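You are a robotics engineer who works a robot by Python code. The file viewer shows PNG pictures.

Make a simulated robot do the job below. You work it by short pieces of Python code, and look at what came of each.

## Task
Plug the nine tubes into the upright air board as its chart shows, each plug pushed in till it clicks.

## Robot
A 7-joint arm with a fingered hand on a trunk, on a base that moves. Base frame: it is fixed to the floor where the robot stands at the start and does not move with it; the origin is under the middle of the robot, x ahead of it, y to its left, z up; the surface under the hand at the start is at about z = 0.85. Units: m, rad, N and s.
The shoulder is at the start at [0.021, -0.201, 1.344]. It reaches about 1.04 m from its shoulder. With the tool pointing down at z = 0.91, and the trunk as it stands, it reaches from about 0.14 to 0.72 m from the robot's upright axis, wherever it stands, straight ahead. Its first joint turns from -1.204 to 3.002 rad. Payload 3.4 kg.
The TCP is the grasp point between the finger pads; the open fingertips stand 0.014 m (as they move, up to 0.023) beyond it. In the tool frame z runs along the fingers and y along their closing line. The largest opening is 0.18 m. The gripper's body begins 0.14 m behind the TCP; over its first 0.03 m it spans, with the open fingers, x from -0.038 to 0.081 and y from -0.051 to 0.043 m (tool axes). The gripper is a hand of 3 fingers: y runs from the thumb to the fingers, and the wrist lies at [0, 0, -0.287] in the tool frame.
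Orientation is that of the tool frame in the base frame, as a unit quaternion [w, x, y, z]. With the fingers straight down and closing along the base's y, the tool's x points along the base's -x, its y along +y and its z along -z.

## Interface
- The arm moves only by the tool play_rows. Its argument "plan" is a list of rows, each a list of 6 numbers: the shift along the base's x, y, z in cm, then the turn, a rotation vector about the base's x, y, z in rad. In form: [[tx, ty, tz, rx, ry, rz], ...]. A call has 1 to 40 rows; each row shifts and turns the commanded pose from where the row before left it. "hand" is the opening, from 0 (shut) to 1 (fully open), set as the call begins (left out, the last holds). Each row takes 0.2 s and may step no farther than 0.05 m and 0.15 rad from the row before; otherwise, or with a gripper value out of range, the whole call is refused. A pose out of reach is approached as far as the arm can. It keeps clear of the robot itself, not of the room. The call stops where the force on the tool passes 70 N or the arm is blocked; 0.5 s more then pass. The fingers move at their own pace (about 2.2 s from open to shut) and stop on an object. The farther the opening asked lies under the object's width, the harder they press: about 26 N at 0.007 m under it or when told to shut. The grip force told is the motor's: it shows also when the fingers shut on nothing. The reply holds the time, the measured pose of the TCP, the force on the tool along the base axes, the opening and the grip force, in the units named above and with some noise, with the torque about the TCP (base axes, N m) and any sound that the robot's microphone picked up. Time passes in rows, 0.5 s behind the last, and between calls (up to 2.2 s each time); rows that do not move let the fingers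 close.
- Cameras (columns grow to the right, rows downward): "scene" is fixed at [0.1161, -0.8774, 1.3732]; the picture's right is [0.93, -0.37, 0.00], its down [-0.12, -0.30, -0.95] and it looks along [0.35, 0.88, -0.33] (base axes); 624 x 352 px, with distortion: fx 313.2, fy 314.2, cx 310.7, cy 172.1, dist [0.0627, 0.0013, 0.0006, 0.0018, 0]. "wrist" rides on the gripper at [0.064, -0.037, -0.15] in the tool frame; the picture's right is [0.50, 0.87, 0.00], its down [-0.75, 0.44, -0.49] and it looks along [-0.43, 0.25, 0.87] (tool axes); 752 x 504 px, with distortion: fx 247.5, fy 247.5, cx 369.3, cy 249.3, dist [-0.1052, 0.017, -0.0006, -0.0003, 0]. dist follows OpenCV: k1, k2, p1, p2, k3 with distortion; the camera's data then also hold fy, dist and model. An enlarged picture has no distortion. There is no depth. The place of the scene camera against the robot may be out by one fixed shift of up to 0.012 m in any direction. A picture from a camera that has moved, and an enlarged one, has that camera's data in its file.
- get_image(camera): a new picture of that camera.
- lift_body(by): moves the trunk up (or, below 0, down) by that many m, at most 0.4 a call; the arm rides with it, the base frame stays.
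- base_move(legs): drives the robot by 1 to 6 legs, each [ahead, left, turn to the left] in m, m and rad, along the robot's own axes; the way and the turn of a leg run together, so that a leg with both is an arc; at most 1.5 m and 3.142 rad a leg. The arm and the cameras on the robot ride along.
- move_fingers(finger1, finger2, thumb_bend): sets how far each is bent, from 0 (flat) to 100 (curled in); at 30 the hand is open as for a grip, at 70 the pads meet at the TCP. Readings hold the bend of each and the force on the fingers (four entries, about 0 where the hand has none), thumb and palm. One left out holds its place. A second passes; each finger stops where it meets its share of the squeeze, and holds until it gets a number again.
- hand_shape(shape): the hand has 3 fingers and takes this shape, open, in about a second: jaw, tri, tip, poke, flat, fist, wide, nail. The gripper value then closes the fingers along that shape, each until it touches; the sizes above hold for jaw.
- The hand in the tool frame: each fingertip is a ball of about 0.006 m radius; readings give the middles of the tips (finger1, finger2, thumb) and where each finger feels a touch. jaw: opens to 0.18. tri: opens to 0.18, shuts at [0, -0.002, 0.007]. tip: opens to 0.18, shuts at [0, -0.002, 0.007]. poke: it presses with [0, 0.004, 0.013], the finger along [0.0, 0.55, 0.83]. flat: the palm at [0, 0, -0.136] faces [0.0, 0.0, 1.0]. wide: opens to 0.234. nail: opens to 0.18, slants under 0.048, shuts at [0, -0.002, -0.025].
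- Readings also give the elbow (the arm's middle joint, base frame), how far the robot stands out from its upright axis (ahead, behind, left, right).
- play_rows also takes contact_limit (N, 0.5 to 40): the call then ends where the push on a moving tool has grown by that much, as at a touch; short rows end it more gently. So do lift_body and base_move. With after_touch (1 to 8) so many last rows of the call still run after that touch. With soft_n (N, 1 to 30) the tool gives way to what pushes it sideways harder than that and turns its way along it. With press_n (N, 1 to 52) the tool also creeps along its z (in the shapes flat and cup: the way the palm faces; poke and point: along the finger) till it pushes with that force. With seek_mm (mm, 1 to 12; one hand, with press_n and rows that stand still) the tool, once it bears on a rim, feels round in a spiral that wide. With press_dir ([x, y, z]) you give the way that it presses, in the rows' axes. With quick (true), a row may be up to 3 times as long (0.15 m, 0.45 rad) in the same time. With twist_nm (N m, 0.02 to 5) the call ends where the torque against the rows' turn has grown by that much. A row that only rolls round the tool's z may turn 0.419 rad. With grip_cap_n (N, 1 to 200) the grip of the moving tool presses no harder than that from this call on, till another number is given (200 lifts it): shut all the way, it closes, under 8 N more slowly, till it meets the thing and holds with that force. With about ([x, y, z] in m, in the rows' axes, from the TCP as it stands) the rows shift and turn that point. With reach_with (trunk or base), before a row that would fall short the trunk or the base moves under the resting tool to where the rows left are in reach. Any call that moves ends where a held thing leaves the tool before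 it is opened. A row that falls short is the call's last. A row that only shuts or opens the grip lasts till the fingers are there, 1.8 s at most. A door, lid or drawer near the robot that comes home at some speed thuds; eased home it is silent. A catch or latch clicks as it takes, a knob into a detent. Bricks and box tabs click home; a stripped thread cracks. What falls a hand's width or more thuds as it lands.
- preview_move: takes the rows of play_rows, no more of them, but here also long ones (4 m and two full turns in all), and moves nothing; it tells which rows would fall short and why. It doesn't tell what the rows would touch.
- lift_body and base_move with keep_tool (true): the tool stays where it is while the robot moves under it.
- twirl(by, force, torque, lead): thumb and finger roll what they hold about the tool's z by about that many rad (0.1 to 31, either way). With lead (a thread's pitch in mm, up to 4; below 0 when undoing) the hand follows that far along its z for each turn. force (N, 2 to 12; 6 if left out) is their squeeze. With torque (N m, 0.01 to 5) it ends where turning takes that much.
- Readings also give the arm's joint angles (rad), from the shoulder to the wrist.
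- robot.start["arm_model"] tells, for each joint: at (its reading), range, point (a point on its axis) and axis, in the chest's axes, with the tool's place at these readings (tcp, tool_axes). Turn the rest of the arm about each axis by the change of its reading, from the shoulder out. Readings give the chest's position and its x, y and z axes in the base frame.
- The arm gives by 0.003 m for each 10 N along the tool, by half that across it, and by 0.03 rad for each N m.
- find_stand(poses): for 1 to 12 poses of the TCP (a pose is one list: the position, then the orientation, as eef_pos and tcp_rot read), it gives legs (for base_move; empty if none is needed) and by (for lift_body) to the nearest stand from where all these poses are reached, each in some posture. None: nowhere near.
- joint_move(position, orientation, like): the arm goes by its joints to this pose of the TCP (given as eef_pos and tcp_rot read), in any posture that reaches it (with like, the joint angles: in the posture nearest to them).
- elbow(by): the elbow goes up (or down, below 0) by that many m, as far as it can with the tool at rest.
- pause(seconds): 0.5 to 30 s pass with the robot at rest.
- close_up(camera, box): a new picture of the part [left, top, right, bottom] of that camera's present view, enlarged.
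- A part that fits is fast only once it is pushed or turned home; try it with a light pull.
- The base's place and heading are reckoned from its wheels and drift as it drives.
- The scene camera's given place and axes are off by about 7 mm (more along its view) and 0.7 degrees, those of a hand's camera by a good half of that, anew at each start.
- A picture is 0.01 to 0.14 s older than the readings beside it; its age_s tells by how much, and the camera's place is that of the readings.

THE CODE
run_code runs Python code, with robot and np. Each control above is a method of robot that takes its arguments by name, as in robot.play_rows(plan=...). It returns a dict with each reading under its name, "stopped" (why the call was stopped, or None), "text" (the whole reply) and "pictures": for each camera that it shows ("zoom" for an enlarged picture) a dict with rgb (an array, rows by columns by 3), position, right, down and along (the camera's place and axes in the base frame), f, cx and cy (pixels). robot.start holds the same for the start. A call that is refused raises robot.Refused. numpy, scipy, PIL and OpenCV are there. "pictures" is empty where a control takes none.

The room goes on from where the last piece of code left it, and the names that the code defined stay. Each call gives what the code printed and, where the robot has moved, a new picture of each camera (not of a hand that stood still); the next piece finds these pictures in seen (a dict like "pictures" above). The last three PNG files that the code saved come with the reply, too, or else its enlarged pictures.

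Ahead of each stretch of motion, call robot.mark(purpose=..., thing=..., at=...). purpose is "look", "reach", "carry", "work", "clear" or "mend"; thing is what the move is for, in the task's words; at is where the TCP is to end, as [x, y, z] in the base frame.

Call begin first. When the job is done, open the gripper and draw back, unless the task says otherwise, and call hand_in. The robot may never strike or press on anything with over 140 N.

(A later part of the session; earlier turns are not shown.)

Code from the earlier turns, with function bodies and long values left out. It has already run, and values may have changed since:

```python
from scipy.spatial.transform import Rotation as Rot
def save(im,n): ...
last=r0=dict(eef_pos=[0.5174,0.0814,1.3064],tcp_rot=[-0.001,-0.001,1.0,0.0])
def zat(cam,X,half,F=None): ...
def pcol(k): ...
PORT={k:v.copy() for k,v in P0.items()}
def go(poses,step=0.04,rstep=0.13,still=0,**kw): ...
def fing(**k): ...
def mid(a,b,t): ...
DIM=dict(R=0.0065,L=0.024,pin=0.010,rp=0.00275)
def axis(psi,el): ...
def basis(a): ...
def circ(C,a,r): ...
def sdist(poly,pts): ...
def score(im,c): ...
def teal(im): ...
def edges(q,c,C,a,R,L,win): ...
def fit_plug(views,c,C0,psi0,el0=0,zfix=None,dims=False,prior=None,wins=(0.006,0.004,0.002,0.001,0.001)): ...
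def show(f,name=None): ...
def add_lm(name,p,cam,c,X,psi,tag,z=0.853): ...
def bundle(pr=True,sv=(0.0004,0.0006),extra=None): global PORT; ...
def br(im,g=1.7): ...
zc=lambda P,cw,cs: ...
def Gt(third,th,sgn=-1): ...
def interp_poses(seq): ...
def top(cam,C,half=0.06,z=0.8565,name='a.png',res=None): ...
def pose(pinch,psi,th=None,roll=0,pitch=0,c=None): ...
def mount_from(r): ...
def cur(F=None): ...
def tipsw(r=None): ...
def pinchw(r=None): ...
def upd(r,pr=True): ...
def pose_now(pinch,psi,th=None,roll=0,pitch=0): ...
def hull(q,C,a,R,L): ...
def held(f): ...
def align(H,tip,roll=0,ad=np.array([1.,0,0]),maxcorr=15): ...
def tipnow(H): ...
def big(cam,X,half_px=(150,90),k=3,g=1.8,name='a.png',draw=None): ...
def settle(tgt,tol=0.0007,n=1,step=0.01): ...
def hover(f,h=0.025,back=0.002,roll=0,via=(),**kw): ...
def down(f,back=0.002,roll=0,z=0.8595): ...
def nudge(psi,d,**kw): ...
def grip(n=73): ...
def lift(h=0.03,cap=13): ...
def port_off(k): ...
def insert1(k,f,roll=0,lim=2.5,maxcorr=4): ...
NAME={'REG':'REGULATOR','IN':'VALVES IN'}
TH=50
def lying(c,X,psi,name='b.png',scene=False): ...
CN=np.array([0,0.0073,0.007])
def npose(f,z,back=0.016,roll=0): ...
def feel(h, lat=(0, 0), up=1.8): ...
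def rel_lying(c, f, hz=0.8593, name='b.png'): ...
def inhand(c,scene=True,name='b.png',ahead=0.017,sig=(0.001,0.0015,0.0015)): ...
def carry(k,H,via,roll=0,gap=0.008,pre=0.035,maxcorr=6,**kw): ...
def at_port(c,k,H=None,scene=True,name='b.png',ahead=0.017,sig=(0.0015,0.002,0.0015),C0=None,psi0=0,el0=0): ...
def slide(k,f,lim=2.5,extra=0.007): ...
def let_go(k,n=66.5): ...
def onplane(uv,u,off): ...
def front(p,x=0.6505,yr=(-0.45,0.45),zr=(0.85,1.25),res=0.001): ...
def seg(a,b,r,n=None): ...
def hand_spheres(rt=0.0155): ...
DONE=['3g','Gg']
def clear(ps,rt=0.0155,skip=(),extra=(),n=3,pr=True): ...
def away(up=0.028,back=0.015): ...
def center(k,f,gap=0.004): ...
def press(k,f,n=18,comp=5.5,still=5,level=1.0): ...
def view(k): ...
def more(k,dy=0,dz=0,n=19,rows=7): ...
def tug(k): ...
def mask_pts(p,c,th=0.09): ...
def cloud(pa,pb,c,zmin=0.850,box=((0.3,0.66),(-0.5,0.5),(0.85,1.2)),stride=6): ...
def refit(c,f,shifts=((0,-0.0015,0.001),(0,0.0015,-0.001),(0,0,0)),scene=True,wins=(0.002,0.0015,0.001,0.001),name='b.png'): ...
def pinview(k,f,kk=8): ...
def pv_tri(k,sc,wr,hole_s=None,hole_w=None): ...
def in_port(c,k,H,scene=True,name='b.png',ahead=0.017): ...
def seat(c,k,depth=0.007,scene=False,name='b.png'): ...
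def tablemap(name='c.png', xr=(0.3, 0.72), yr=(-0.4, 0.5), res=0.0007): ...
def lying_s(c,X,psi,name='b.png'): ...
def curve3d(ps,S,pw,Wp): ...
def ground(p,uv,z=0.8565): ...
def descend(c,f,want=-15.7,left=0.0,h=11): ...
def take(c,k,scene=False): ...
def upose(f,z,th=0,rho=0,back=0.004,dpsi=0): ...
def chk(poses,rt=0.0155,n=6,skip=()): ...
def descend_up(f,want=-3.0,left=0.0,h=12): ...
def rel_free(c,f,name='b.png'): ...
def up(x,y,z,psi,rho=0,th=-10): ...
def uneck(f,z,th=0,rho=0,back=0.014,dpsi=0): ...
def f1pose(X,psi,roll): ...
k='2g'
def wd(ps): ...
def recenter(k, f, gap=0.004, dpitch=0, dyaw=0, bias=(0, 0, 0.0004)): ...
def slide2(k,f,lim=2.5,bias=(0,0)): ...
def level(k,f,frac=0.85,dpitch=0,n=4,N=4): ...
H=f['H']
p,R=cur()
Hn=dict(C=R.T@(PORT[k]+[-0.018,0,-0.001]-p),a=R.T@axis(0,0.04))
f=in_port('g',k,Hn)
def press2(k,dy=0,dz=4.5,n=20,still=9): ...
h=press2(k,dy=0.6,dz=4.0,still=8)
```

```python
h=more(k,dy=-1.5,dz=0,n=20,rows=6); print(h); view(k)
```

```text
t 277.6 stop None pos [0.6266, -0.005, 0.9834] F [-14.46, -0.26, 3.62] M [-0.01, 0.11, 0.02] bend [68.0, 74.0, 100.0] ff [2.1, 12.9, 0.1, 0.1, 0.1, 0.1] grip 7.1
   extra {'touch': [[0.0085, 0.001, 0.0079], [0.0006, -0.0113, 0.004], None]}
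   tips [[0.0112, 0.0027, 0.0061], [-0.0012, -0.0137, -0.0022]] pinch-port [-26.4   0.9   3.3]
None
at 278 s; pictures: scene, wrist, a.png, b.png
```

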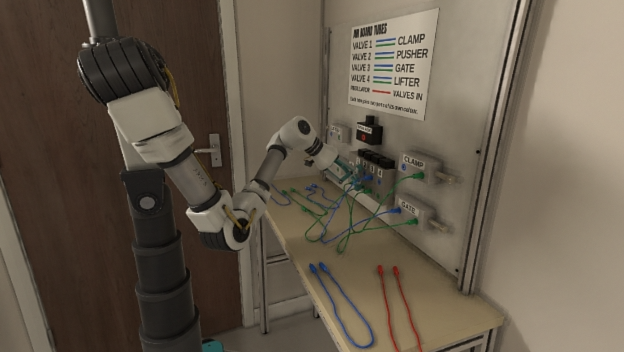

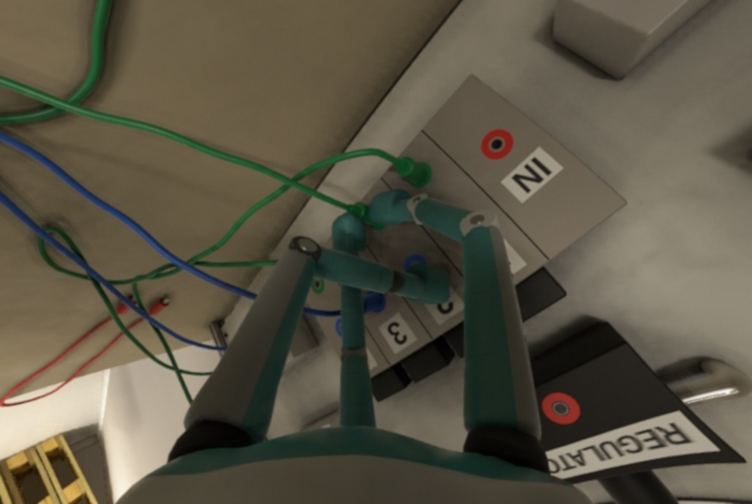

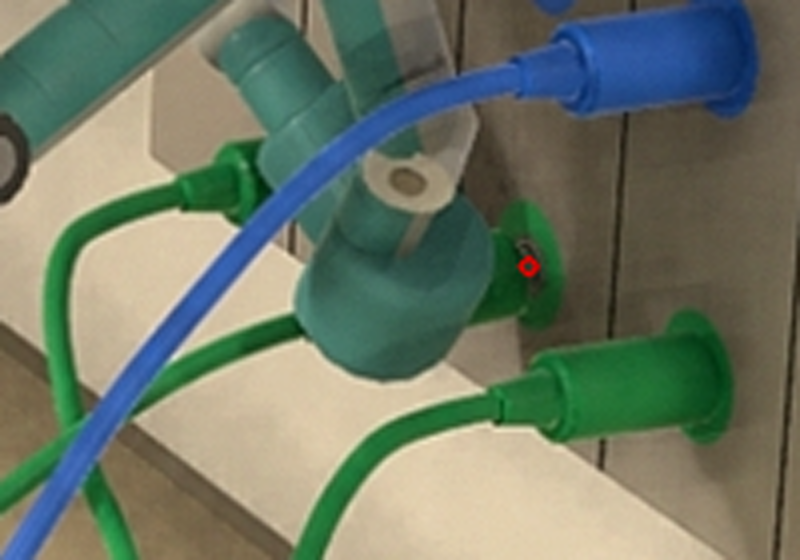

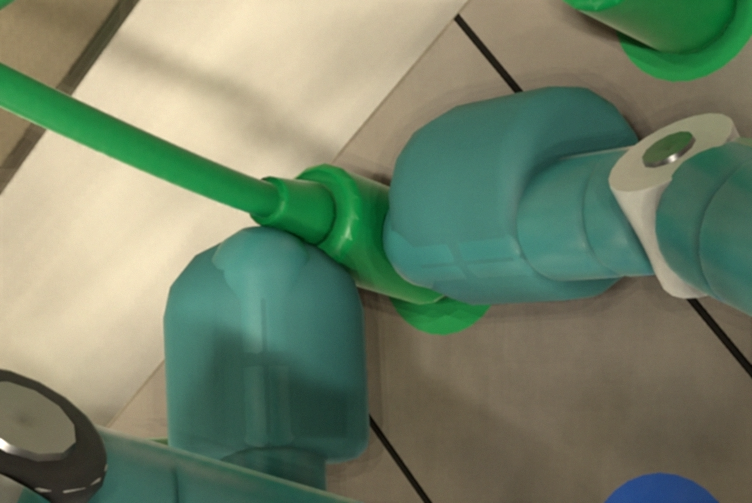

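```python
robot.mark(purpose='mend',thing='plug half in port VALVE 2 green, take its neck again',at=[0.61,0.0,0.975])
upd(robot.play_rows(plan=[[-0.5,0.07,-0.2,0,0,0]]*3)); print(last['fingertips'])
fing(finger1=66.5,finger2=66.5)
p,R=cur(); Hn=dict(C=R.T@(PORT[k]+[-0.016,0.001,-0.001]-p),a=R.T@axis(-0.05,0.05))
view(k); print((pinchw()-PORT[k])*1000)
```

```text
t 278.8 stop None pos [0.6173, -0.0025, 0.9763] F [0.4, -0.1, 2.0] M [-0.03, -0.04, 0.07] bend [67.0, 72.0, 100.0] ff [1.5, 1.4, 0.0, 0.0, 0.0, 0.0] grip 2.1
   extra {'touch': [[0.0061, 0.0094, 0.0099], [0.0003, -0.0055, 0.0026], None]}
[[0.0095, 0.011, 0.0076], [-0.0047, -0.0075, 0.0029], [0.0002, 0.054, -0.0384]]
t 279.7 stop None pos [0.617, -0.0022, 0.9758] F [0.1, -0.26, 0.17] M [0.0, 0.02, 0.0] bend [66.0, 66.0, 100.0] ff [0.1, 0.0, 0.0, 0.0, 0.0, 0.1] grip 0.0
[-22.4961  -0.3393   1.3685]
at 280 s; pictures: scene, wrist, a.png, b.png
```

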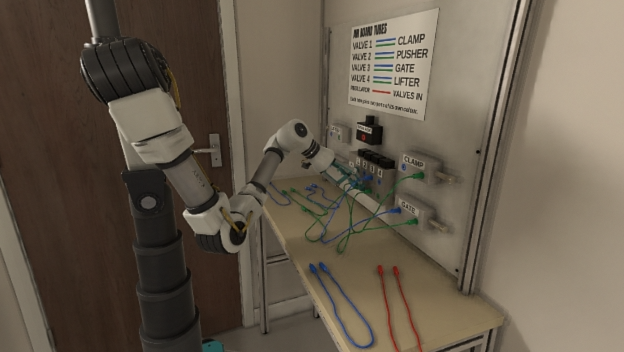

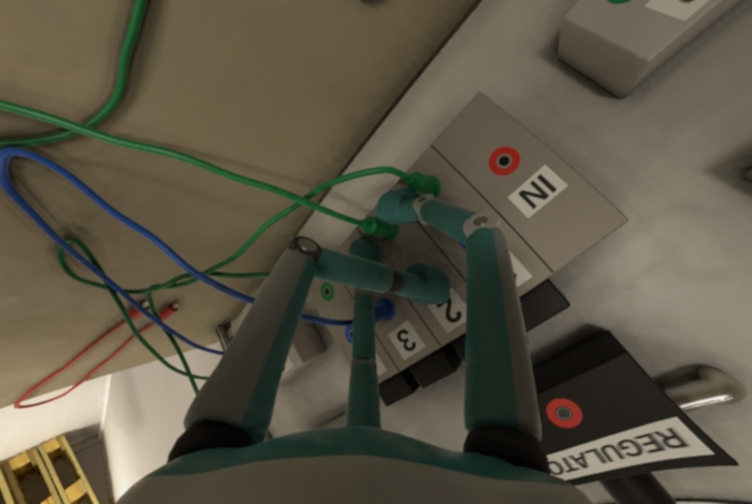

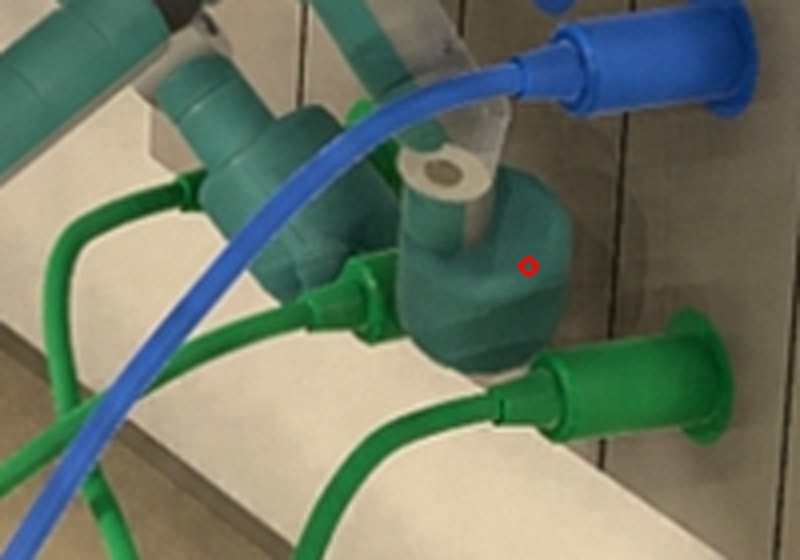

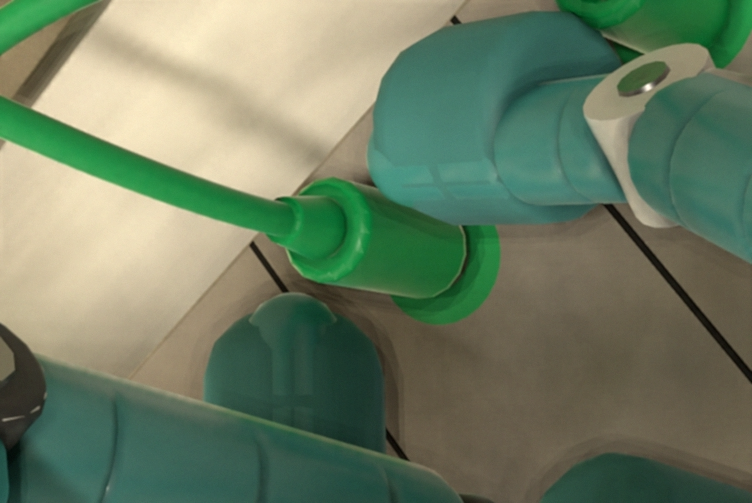

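```python
p,R=cur(); Gm=R@Gt('th',TH); print('hand yaw,pitch,roll',Rot.from_matrix(Gm).as_euler('ZYX',degrees=True).round(1))
def off_any(k):
    d=port_off(k); return d
d=port_off(k)
pz=zat('wrist',PORT[k]-[0.016,0,0],0.025); pz['position']=pz['position']-d
views=[(pz,'wrist'),(zat('scene',PORT[k]-[0.02,0,0],0.025),'scene')]
def pri(z):
    T=z[:3]+axis(z[3],z[4])*0.016-PORT[k]; return [T[1]/0.0005,T[2]/0.0005]
g=fit_plug(views,'g',PORT[k]+[-0.016,0.0005,-0.001],-2,3,prior=pri,wins=(0.002,0.0015,0.001,0.001)); show(g,'b.png')
print((g['tip']-PORT[k])*1000,'neck',(g['C']-g['a']*0.016-PORT[k])*1000,'pinch',(pinchw()-d-PORT[k])*1000)
```

```text
hand yaw,pitch,roll [ 2.8  3.  -9.6]
   view offset mm [0.  1.2 0.4] ['4g']
C [ 0.6341 -0.0007  0.9726] psi -2.1 el 1.3 R 6.39 L 24.00 n [56, 17] inl 56 sd [0.12 0.1  0.1 ] [0.6 0.7]
[ 5.8982 -0.3683 -0.7098] neck [-32.0667   1.0279  -1.5581] pinch [-22.4961  -1.5198   0.9299]
at 280 s; pictures: b.png
```

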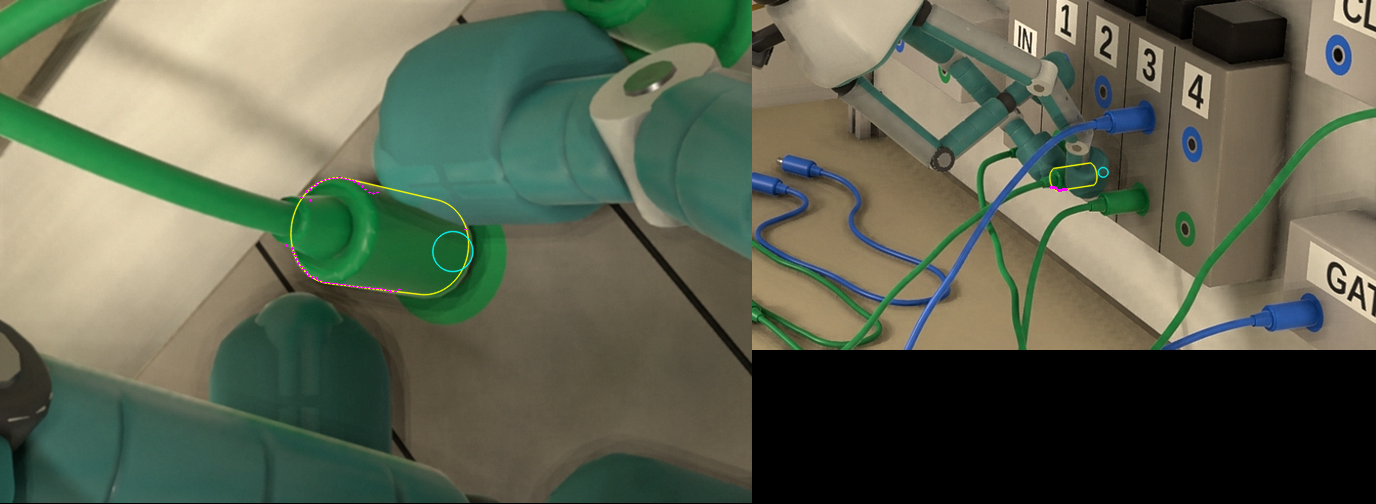

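```python
ab=pinchw()-cur()[0]
rows=[[-0.35,0.075,0,0,0,float(np.radians(-2.8/3))]]*3
upd(robot.play_rows(plan=rows,about=[float(x) for x in ab])); print((pinchw()-d-PORT[k])*1000)
grip(73); print((pinchw()-d-PORT[k])*1000); view(k)
```

```text
t 280.7 stop None pos [0.6065, 0.0008, 0.9744] F [0.4, 0.0, -0.1] M [-0.02, -0.01, 0.01] bend [66.0, 66.0, 100.0] ff [0.0, 0.0, 0.1, 0.0, 0.0, 0.0] grip 0.1
[-33.949    1.982    0.5087]
t 281.9 stop None pos [0.607, 0.0006, 0.9745] F [0.95, -0.22, 0.94] M [0.01, 0.01, -0.07] bend [70.0, 70.0, 100.0] ff [2.9, 4.1, 0.0, 0.0, 0.0, 0.0] grip 3.2
   extra {'touch': [[0.0023, 0.0045, 0.0101], [-0.0045, 0.004, 0.0102], None]}
   tips [[0.0048, 0.002, 0.0044], [-0.0067, 0.0034, 0.0069]] [0.9738 0.9752]
[-37.7672   0.2864   0.2716]
at 282 s; pictures: scene, wrist, a.png, b.png
```

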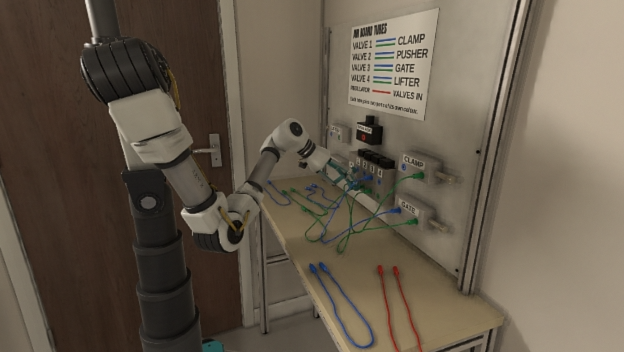

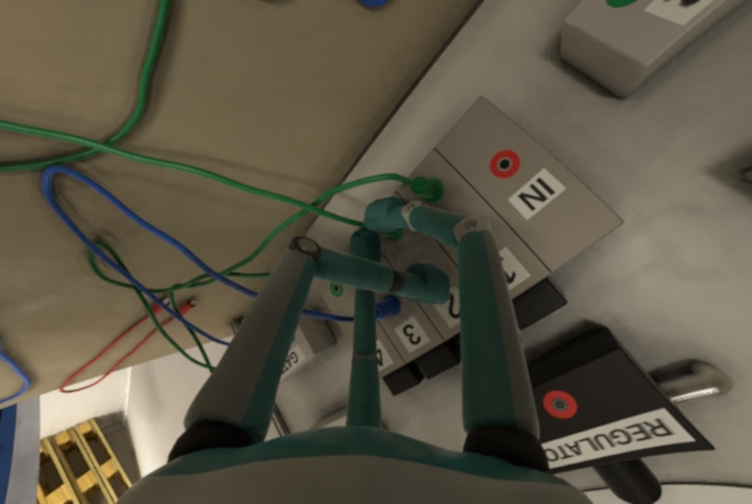

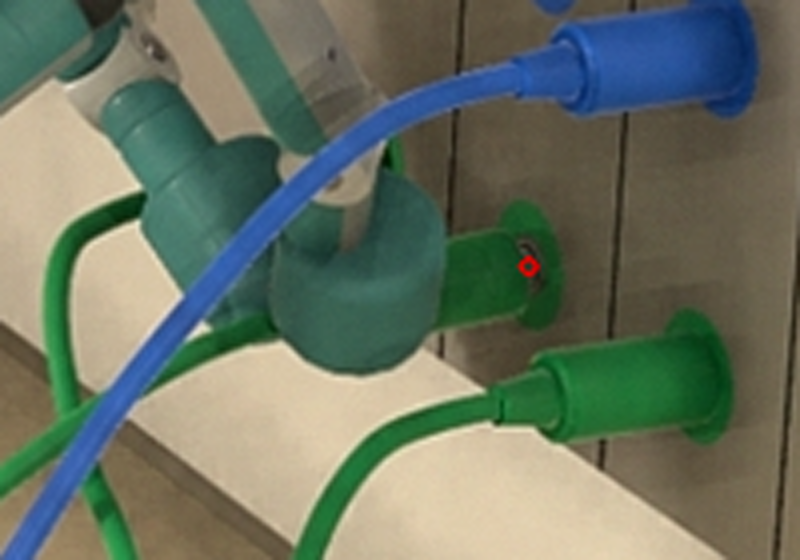

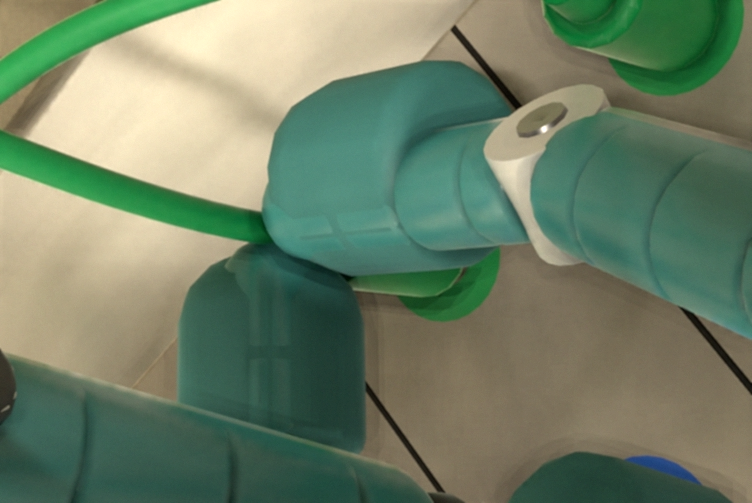

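```python
fing(finger1=67.5,finger2=67.5)
upd(robot.play_rows(plan=[[0.3,-0.06,-0.25,0,0,0]])); print((pinchw()-d-PORT[k])*1000)
grip(73); print((pinchw()-d-PORT[k])*1000); view(k)
```

```text
t 283.0 stop None pos [0.6067, 0.0006, 0.9742] F [0.24, -0.4, 0.25] M [-0.01, -0.01, -0.03] bend [67.0, 67.0, 100.0] ff [0.0, 0.0, 0.0, 0.0, 0.1, 0.0] grip 0.1
t 283.5 stop None pos [0.6093, -0.0005, 0.9728] F [-0.2, 0.5, 0.9] M [0.03, -0.01, 0.02] bend [67.0, 67.0, 100.0] ff [0.1, 0.0, 0.0, 0.1, 0.0, 0.1] grip 0.0
[-30.3545   0.1583  -1.6561]
t 284.6 stop None pos [0.6095, -0.0009, 0.9728] F [0.71, -0.32, 0.4] M [-0.01, -0.01, -0.02] bend [70.0, 70.0, 100.0] ff [5.3, 6.9, 0.0, 0.0, 0.1, 0.1] grip 6.8
   extra {'touch': [[0.0037, 0.005, 0.008], [-0.0043, 0.004, 0.0066], None]}
   tips [[0.0068, 0.0043, 0.0054], [-0.007, 0.0023, 0.0046]] [0.9706 0.9721]
[-34.4691  -0.4391  -2.8527]
at 285 s; pictures: scene, wrist, a.png, b.png
```

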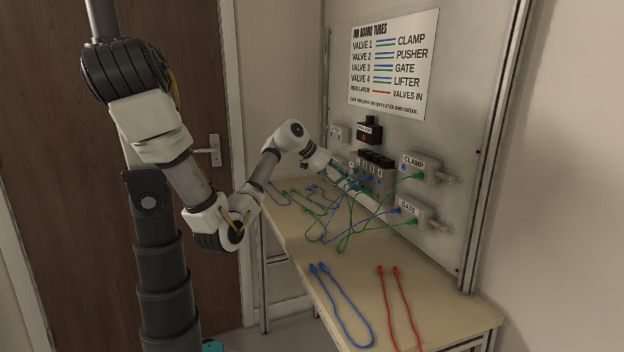

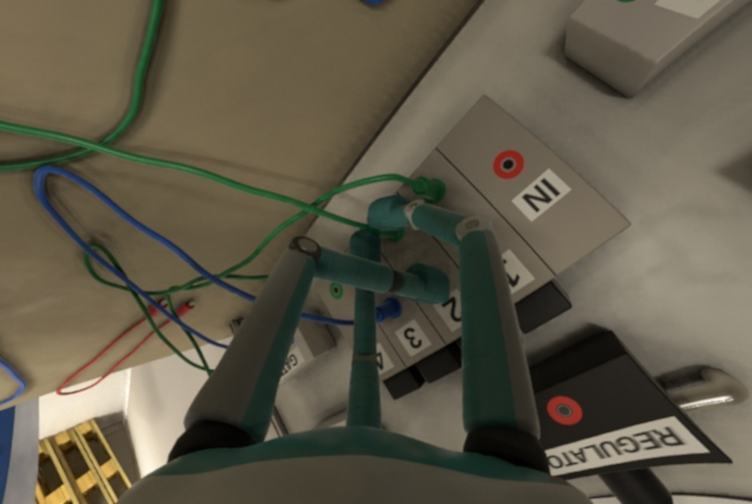

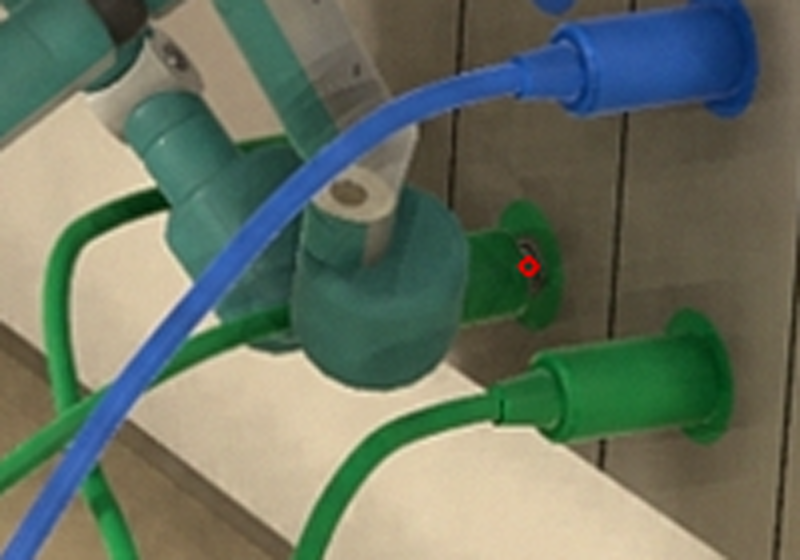

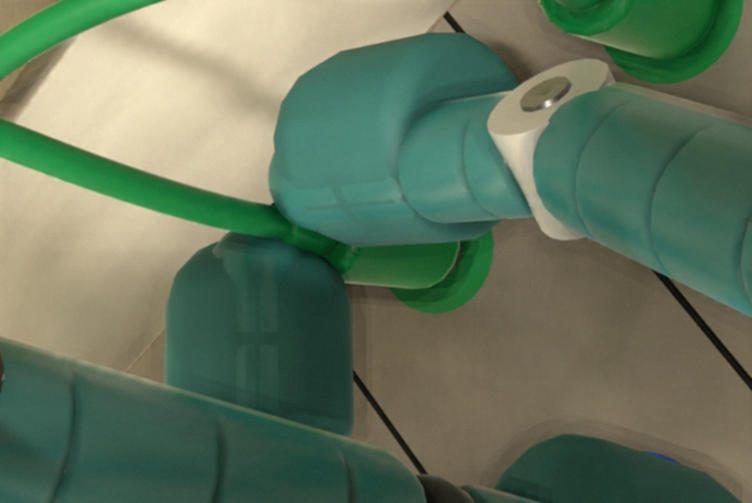

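```python
robot.mark(purpose='work',thing='plug into port '+NAME[k],at=[float(x) for x in PORT[k]-[0.025,0,0]])
def press3(k,dy=0,dz=6.5,n=20,N=6,still=5):
    rows=[[0,dy/10/N,dz/10/N,0,0,0]]*N+[[0]*6]*still
    r=upd(robot.play_rows(plan=[[float(x) for x in r_] for r_ in rows],press_n=n,press_dir=[1,0,0])); print('   tips',last['fingertips'][:2],'pinch-port',((pinchw()-PORT[k])*1000).round(1)); return r.get('heard')
h=press3(k,dy=1.2,dz=7.0); print(h); view(k)
```

```text
t 287.3 stop None pos [0.6228, 0.0014, 0.9798] F [-14.38, -0.88, -0.54] M [-0.07, 0.13, 0.01] bend [70.0, 72.0, 100.0] ff [8.0, 15.9, 0.0, 0.0, 0.1, 0.1] grip 12.3
   extra {'touch': [[0.0049, -0.0011, 0.0083], [-0.0035, -0.0036, 0.0074], None], 'heard': 'snap'}
   tips [[0.0087, -0.0029, 0.0041], [-0.0068, -0.0059, 0.0023]] pinch-port [-30.    3.3  -0.4]
snap
at 287 s; pictures: scene, wrist, a.png, b.png
```

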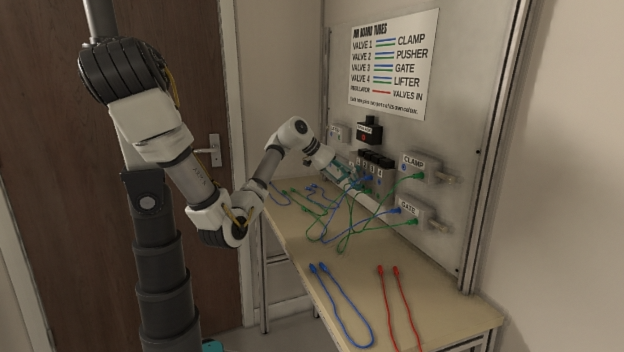

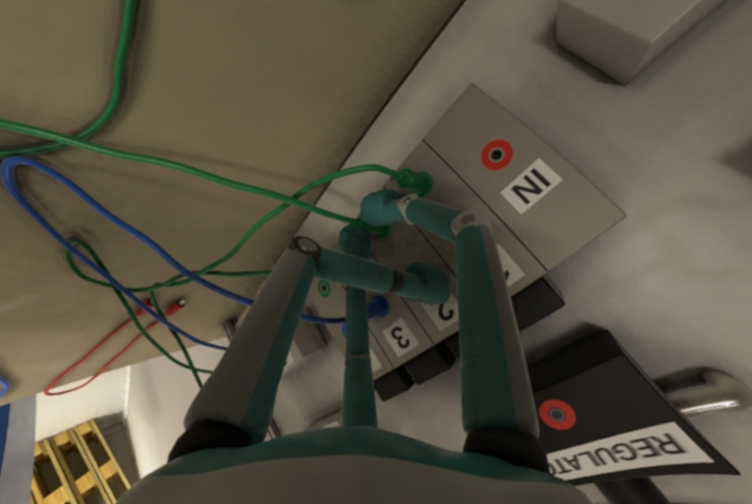

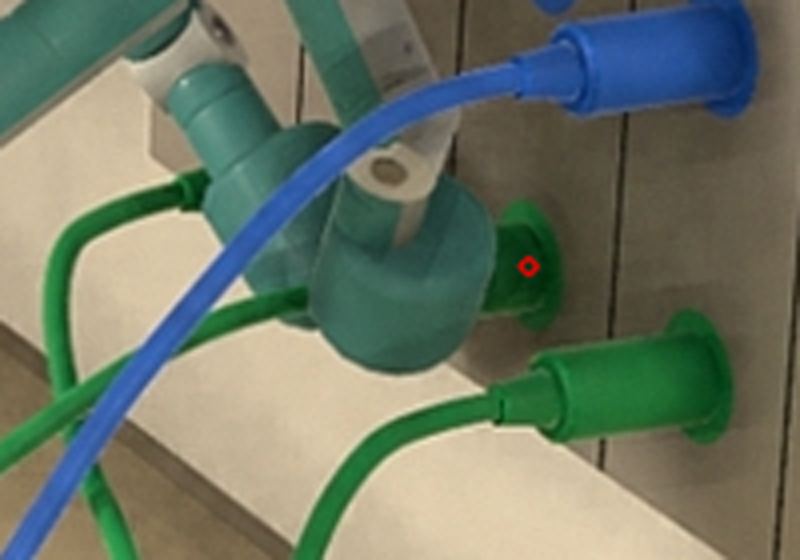

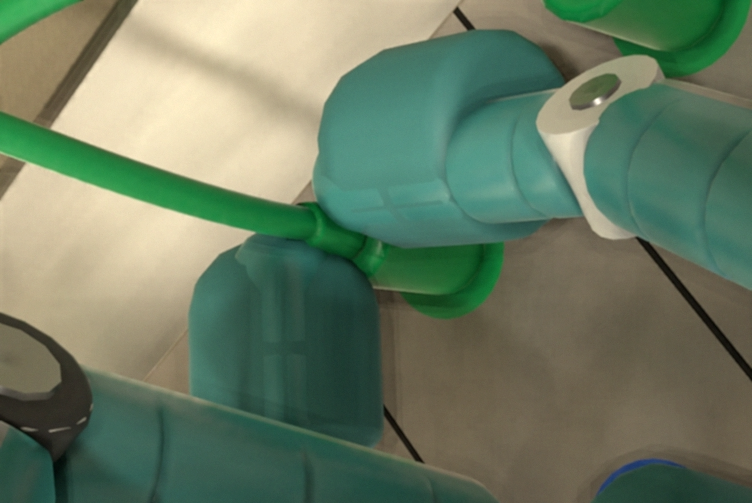

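```python
tug(k); let_go(k); DONE.append(k)
save(br(zat('wrist',PORT[k]-[0.015,0,0],0.025)['rgb']),'b.png')
a=tablemap()
fb=lying_s('g',(0.485,0.115),62,'a.png')
```

```text
t 288.9 stop stopped in row 6: the held thing left the tool; the commanded pose is now the measured one pos [0.604, 0.0018, 0.9747] F [1.85, -0.27, 0.06] M [0.02, 0.03, 0.02] bend [69.0, 68.0, 100.0] ff [0.9, 1.0, 0.1, 0.0, 0.1, 0.1] grip 0.7
   extra {'touch': [[0.0014, 0.0089, 0.01], [-0.0045, 0.0094, 0.0106], None], 'stopped in row 6': 'the held thing left the tool; the commanded pose is now the measured one'}
   tips [[0.0049, 0.0081, 0.0072], [-0.0073, 0.0079, 0.0057]] pinch-port [-35.3   2.    2.3]
t 289.9 stop None pos [0.604, 0.0013, 0.9748] F [-0.5, -0.17, -0.21] M [0.01, -0.02, 0.03] bend [66.0, 66.0, 100.0] ff [0.1, 0.0, 0.0, 0.0, 0.1, 0.0] grip 0.1
C [0.4786 0.1194 0.8565] psi 37.0 el -0.0 R 6.40 L 24.00 n [35] inl 13 sd [0.62 1.05 0.02] [8.7 0.1]
at 290 s; pictures: scene, wrist, b.png, c.png, a.png
```

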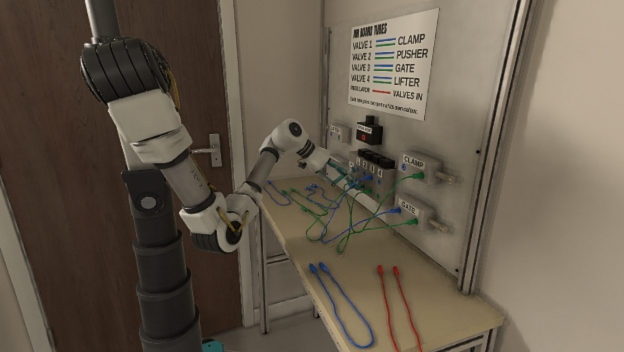

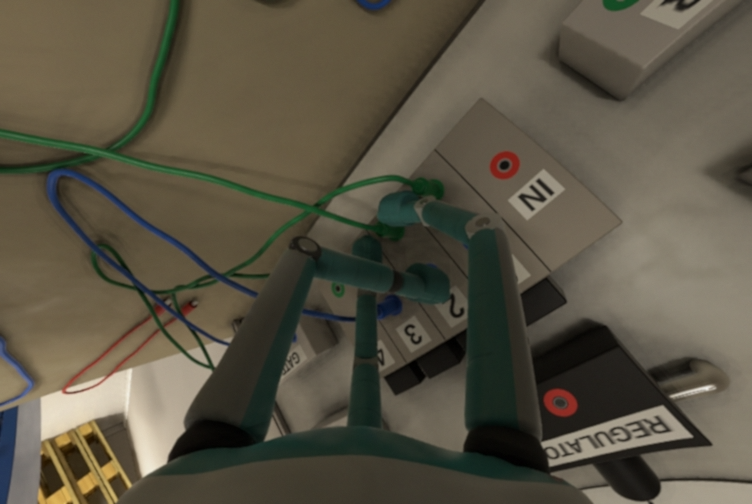

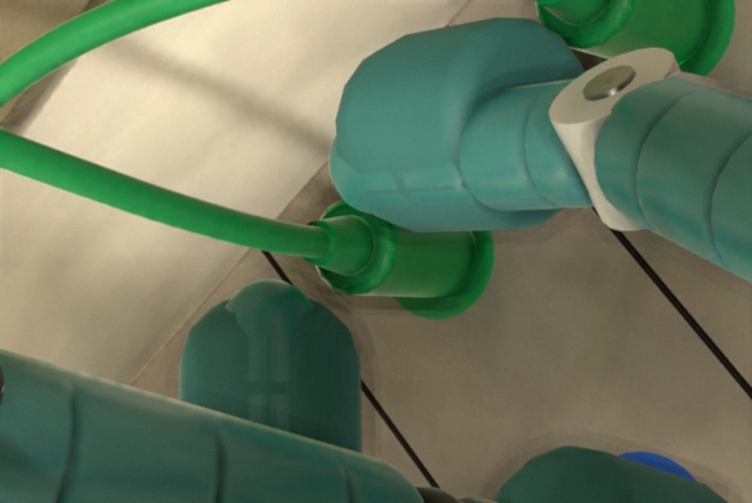

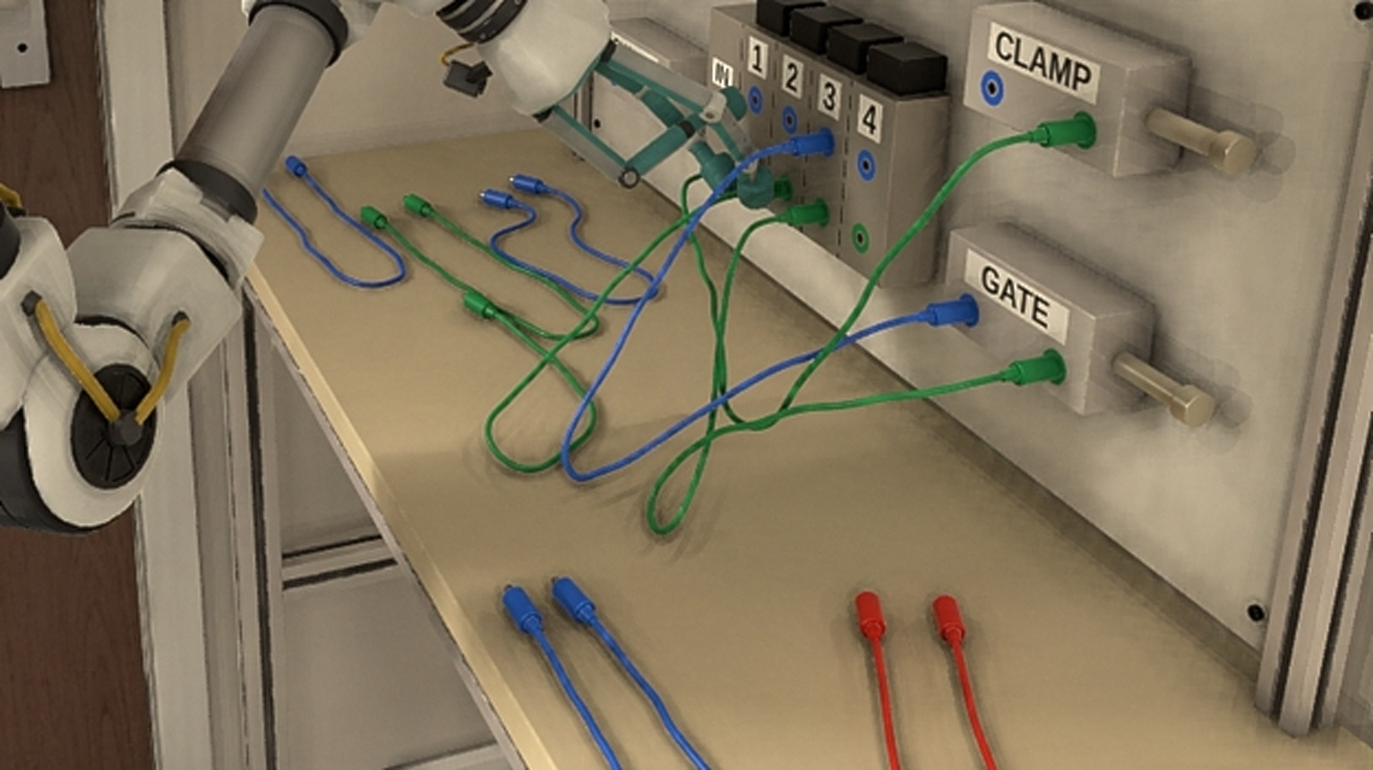

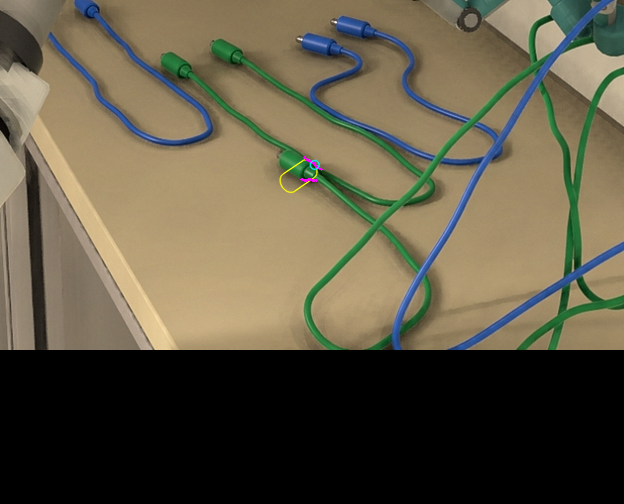

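```python
fb=lying_s('g',(0.482,0.143),103,'a.png')
top('scene',(0.49,0.12),half=0.06,z=0.8525,name='b.png');
```

```text
C [0.4837 0.1345 0.8565] psi 103.7 el -0.0 R 6.39 L 24.00 n [105] inl 60 sd [0.04 0.12 0.02] [0.3 0.1]
at 290 s; pictures: a.png, b.png
```

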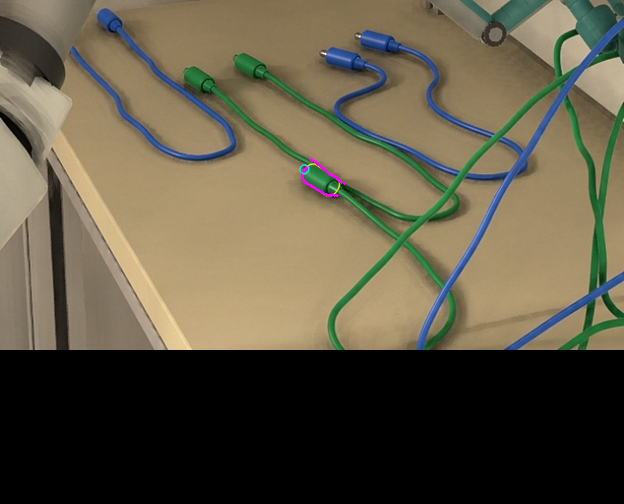

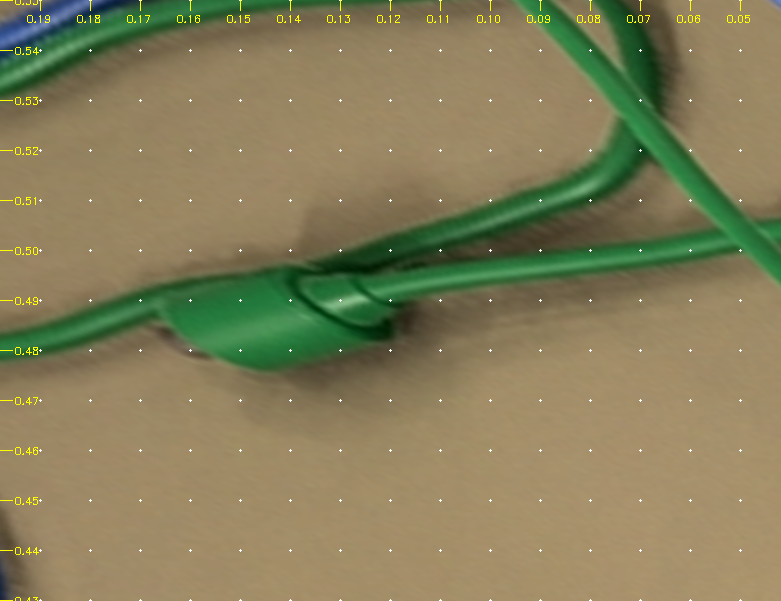

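```python
p,R=cur()
poses=[(p+[-0.004,0.003,0.015],R),(p+[-0.025,0.008,0.03],R),pose((0.54,0.06,1.0),25),pose((0.495,0.13,0.95),70),pose((0.484,0.145,0.89),98,c=CN)]
if chk(poses):
    robot.mark(purpose='reach',thing='other plug of the green tube from VALVE 2',at=[0.487,0.12,0.86])
    go(poses,step=0.035,still=1)
    top('wrist',(0.495,0.125),half=0.05,z=0.8525,name='a.png')
    f=lying('g',fb['C'],fb['psi'],scene=False)
```

```text
min clearance per leg [2, 12, 24, 45, 40]
   every row is in reach
t 293.9 stop None pos [0.4853, 0.1341, 0.8894] F [-0.2, 0.2, -0.6] M [0.02, 0.02, 0.06] bend [66.0, 66.0, 100.0] ff [0.0, 0.0, 0.1, 0.0, 0.0, 0.1] grip 0.0
   err mm [-0.7 -1.4 -1.2] deg [ 0.34 -0.09  0.13] q [0.546, 0.363, -0.838, 1.759, 1.293, -1.229, -0.85]
C [0.482  0.1316 0.8565] psi 105.7 el -0.1 R 6.39 L 24.00 n [94] inl 68 sd [0.03 0.07 0.02] [0.3 0.1]
pinch rel to plug [12.2 -3.6 33. ]
at 294 s; pictures: scene, wrist, a.png, b.png
```

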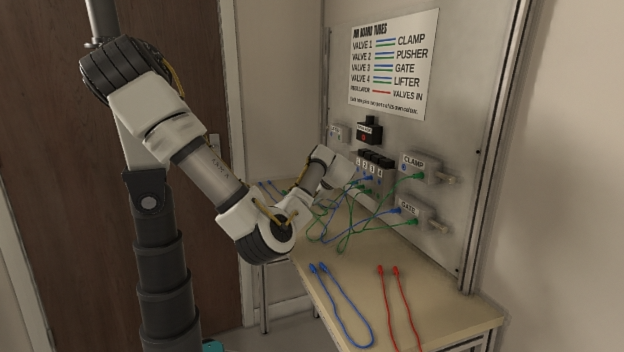

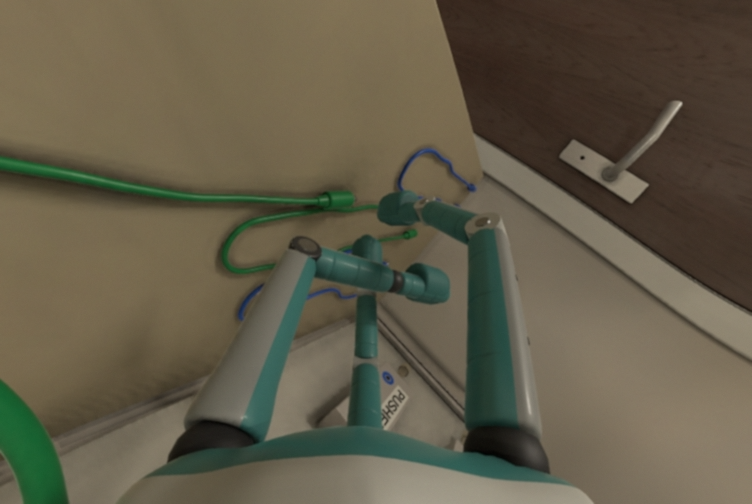

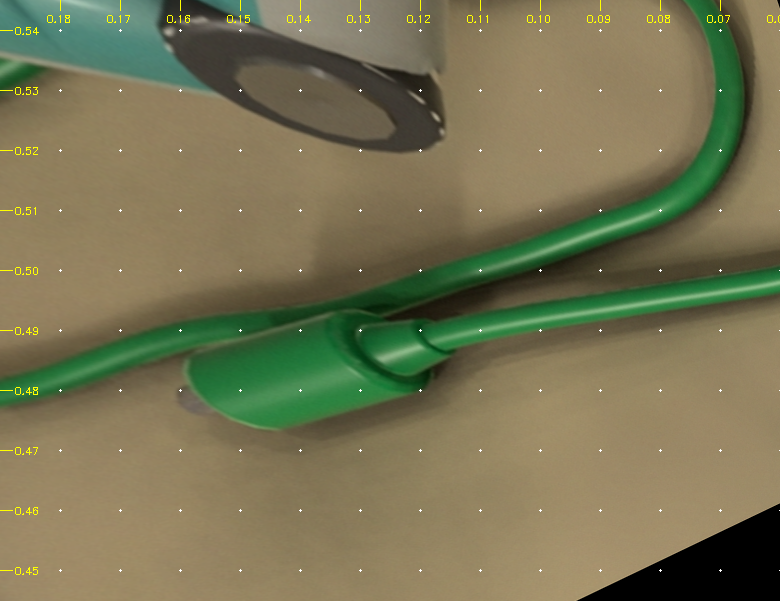

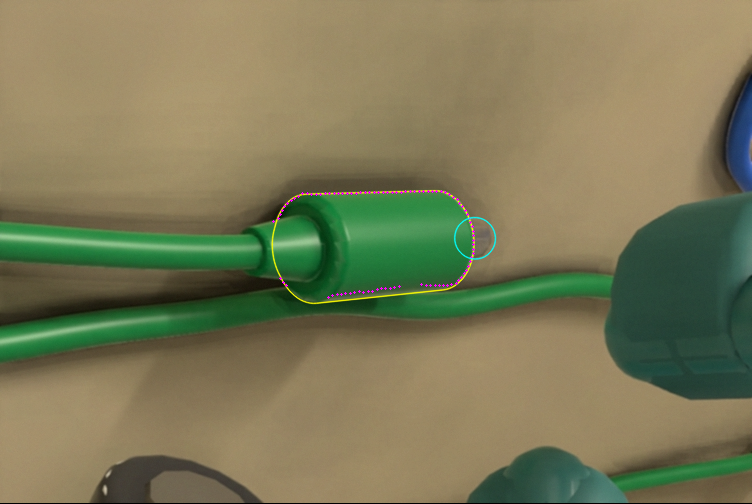

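```python
a1=f1pose((0.4765,0.168,0.868),100,0)
robot.mark(purpose='mend',thing='make room beside the green plug',at=[0.51,0.16,0.86])
go([a1],step=0.02,still=0); print(tipsw()[:2])
feel((tipsw()[0,2]-0.8578)*1000,up=1.8); print(tipsw()[:2])
rows=[[0.5,-0.1,0,0,0,0]]*4+[[0]*6]
upd(robot.play_rows(plan=rows)); print(tipsw()[:2])
top('wrist',(0.495,0.125),half=0.05,z=0.8525,name='a.png')
f=lying('g',f['C'],f['psi'],scene=False)
```

```text
t 294.9 stop None pos [0.4923, 0.1604, 0.8682] F [-0.5, 0.5, -0.5] M [0.02, 0.0, 0.06] bend [66.0, 66.0, 100.0] ff [0.0, 0.0, 0.0, 0.0, 0.0, 0.1] grip 0.0
   err mm [ 1.5 -0.4  1.4] deg [-0.08 -0.09 -0.38] q [0.576, 0.291, -0.874, 1.644, 1.285, -1.216, -0.904]
[[0.4769 0.1678 0.8698]
 [0.5042 0.1719 0.8699]]
t 298.6 stop stopped in row 13: the held thing left the tool; the commanded pose is now the measured one pos [0.4925, 0.1609, 0.8562] F [0.8, -1.0, -0.3] M [0.01, 0.02, -0.01] bend [66.0, 66.0, 100.0] ff [0.0, 0.0, 0.1, 0.0, 0.1, 0.0] grip 0.0
   extra {'a touch in row 10; it went on from row 13': '', 'stopped in row 13': 'the held thing left the tool; the commanded pose is now the measured one'}
   tips [[0.0133, 0.0067, 0.0077], [-0.0129, 0.0082, 0.007]] [0.8569 0.8586]
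[[0.4785 0.1676 0.8569]
 [0.5042 0.1724 0.8586]]
t 299.8 stop None pos [0.5132, 0.1561, 0.8561] F [0.5, 0.6, 0.4] M [-0.04, 0.01, -0.01] bend [66.0, 66.0, 100.0] ff [0.0, 0.0, 0.1, 0.1, 0.1, 0.0] grip 0.0
[[0.4964 0.1648 0.8592]
 [0.5231 0.1683 0.8598]]
C [0.4827 0.1351 0.8565] psi 105.7 el 0.1 R 6.41 L 24.00 n [104] inl 98 sd [0.03 0.08 0.02] [0.2 0.1]
pinch rel to plug [ 23.  -34.6   3. ]
at 300 s; pictures: scene, wrist, a.png, b.png
```

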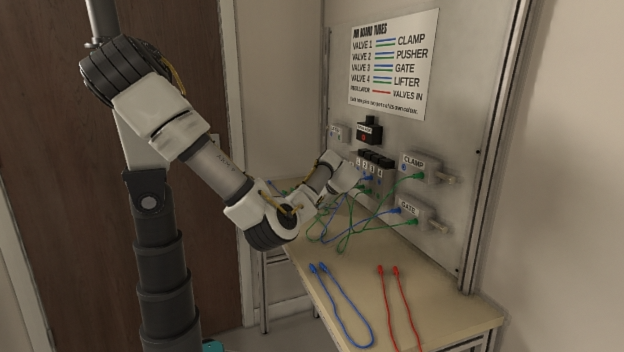

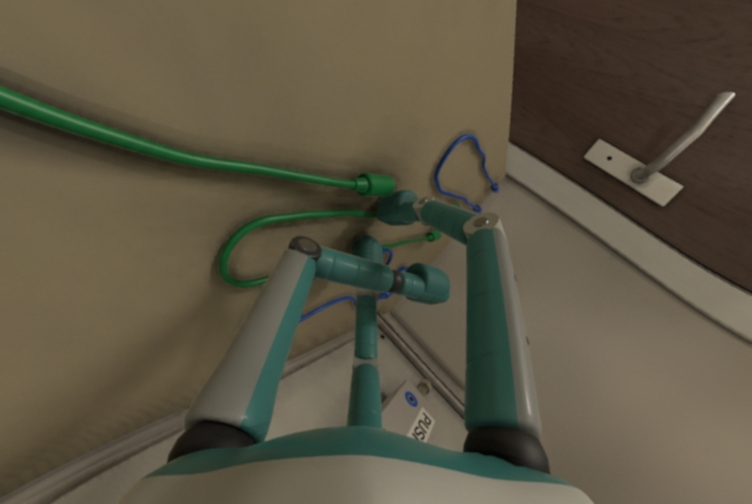

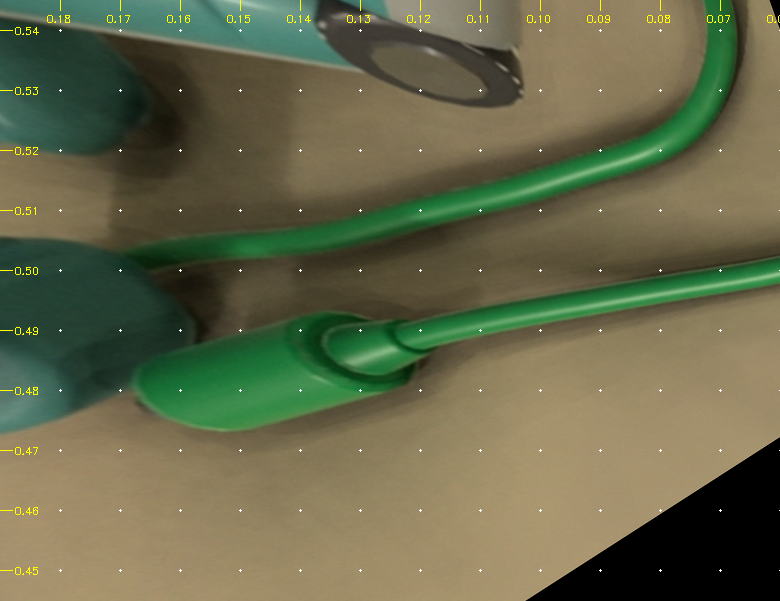

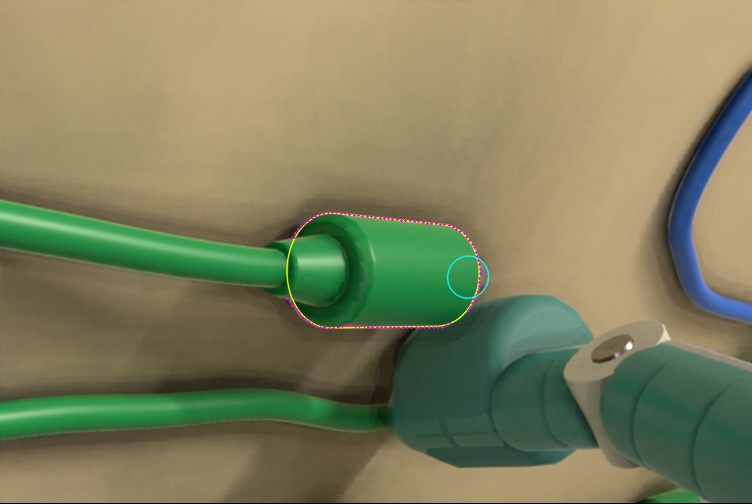

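```python
robot.mark(purpose='reach',thing='other plug of the green tube from VALVE 2',at=[0.487,0.12,0.86])
p,R=cur()
G=f['C']-axis(np.radians(f['psi']),0)*0.0158; G[2]=0.874
t=pose(G,102,c=CN); clear(pose((G[0],G[1],0.859),102,c=CN))
go([(p+[-0.003,0,0.006],R),(p+[-0.008,-0.006,0.016],R),t],step=0.018,still=1)
f=lying('g',f['C'],f['psi'],scene=False)
top('wrist',(0.495,0.125),half=0.05,z=0.8525,name='a.png');
```

```text
clear [(26, '3btube', 'wrist'), (31, '2gtube', 'palm'), (31, '3gtube', 'flange')]
t 301.4 stop None pos [0.4889, 0.1111, 0.8722] F [0.2, -0.5, 0.0] M [-0.02, 0.01, -0.02] bend [66.0, 66.0, 100.0] ff [0.0, 0.1, 0.0, 0.0, 0.0, 0.1] grip 0.0
   err mm [ 1.2  0.1 -0.4] deg [ 0.15  0.21 -0.05] q [0.572, 0.377, -0.829, 1.674, 1.381, -1.271, -0.983]
C [0.4836 0.1341 0.8565] psi 105.7 el -0.0 R 6.40 L 24.00 n [75] inl 71 sd [0.04 0.1  0.02] [0.3 0.1]
pinch rel to plug [-13.8  -0.1  17.6]
at 301 s; pictures: scene, wrist, b.png, a.png
```

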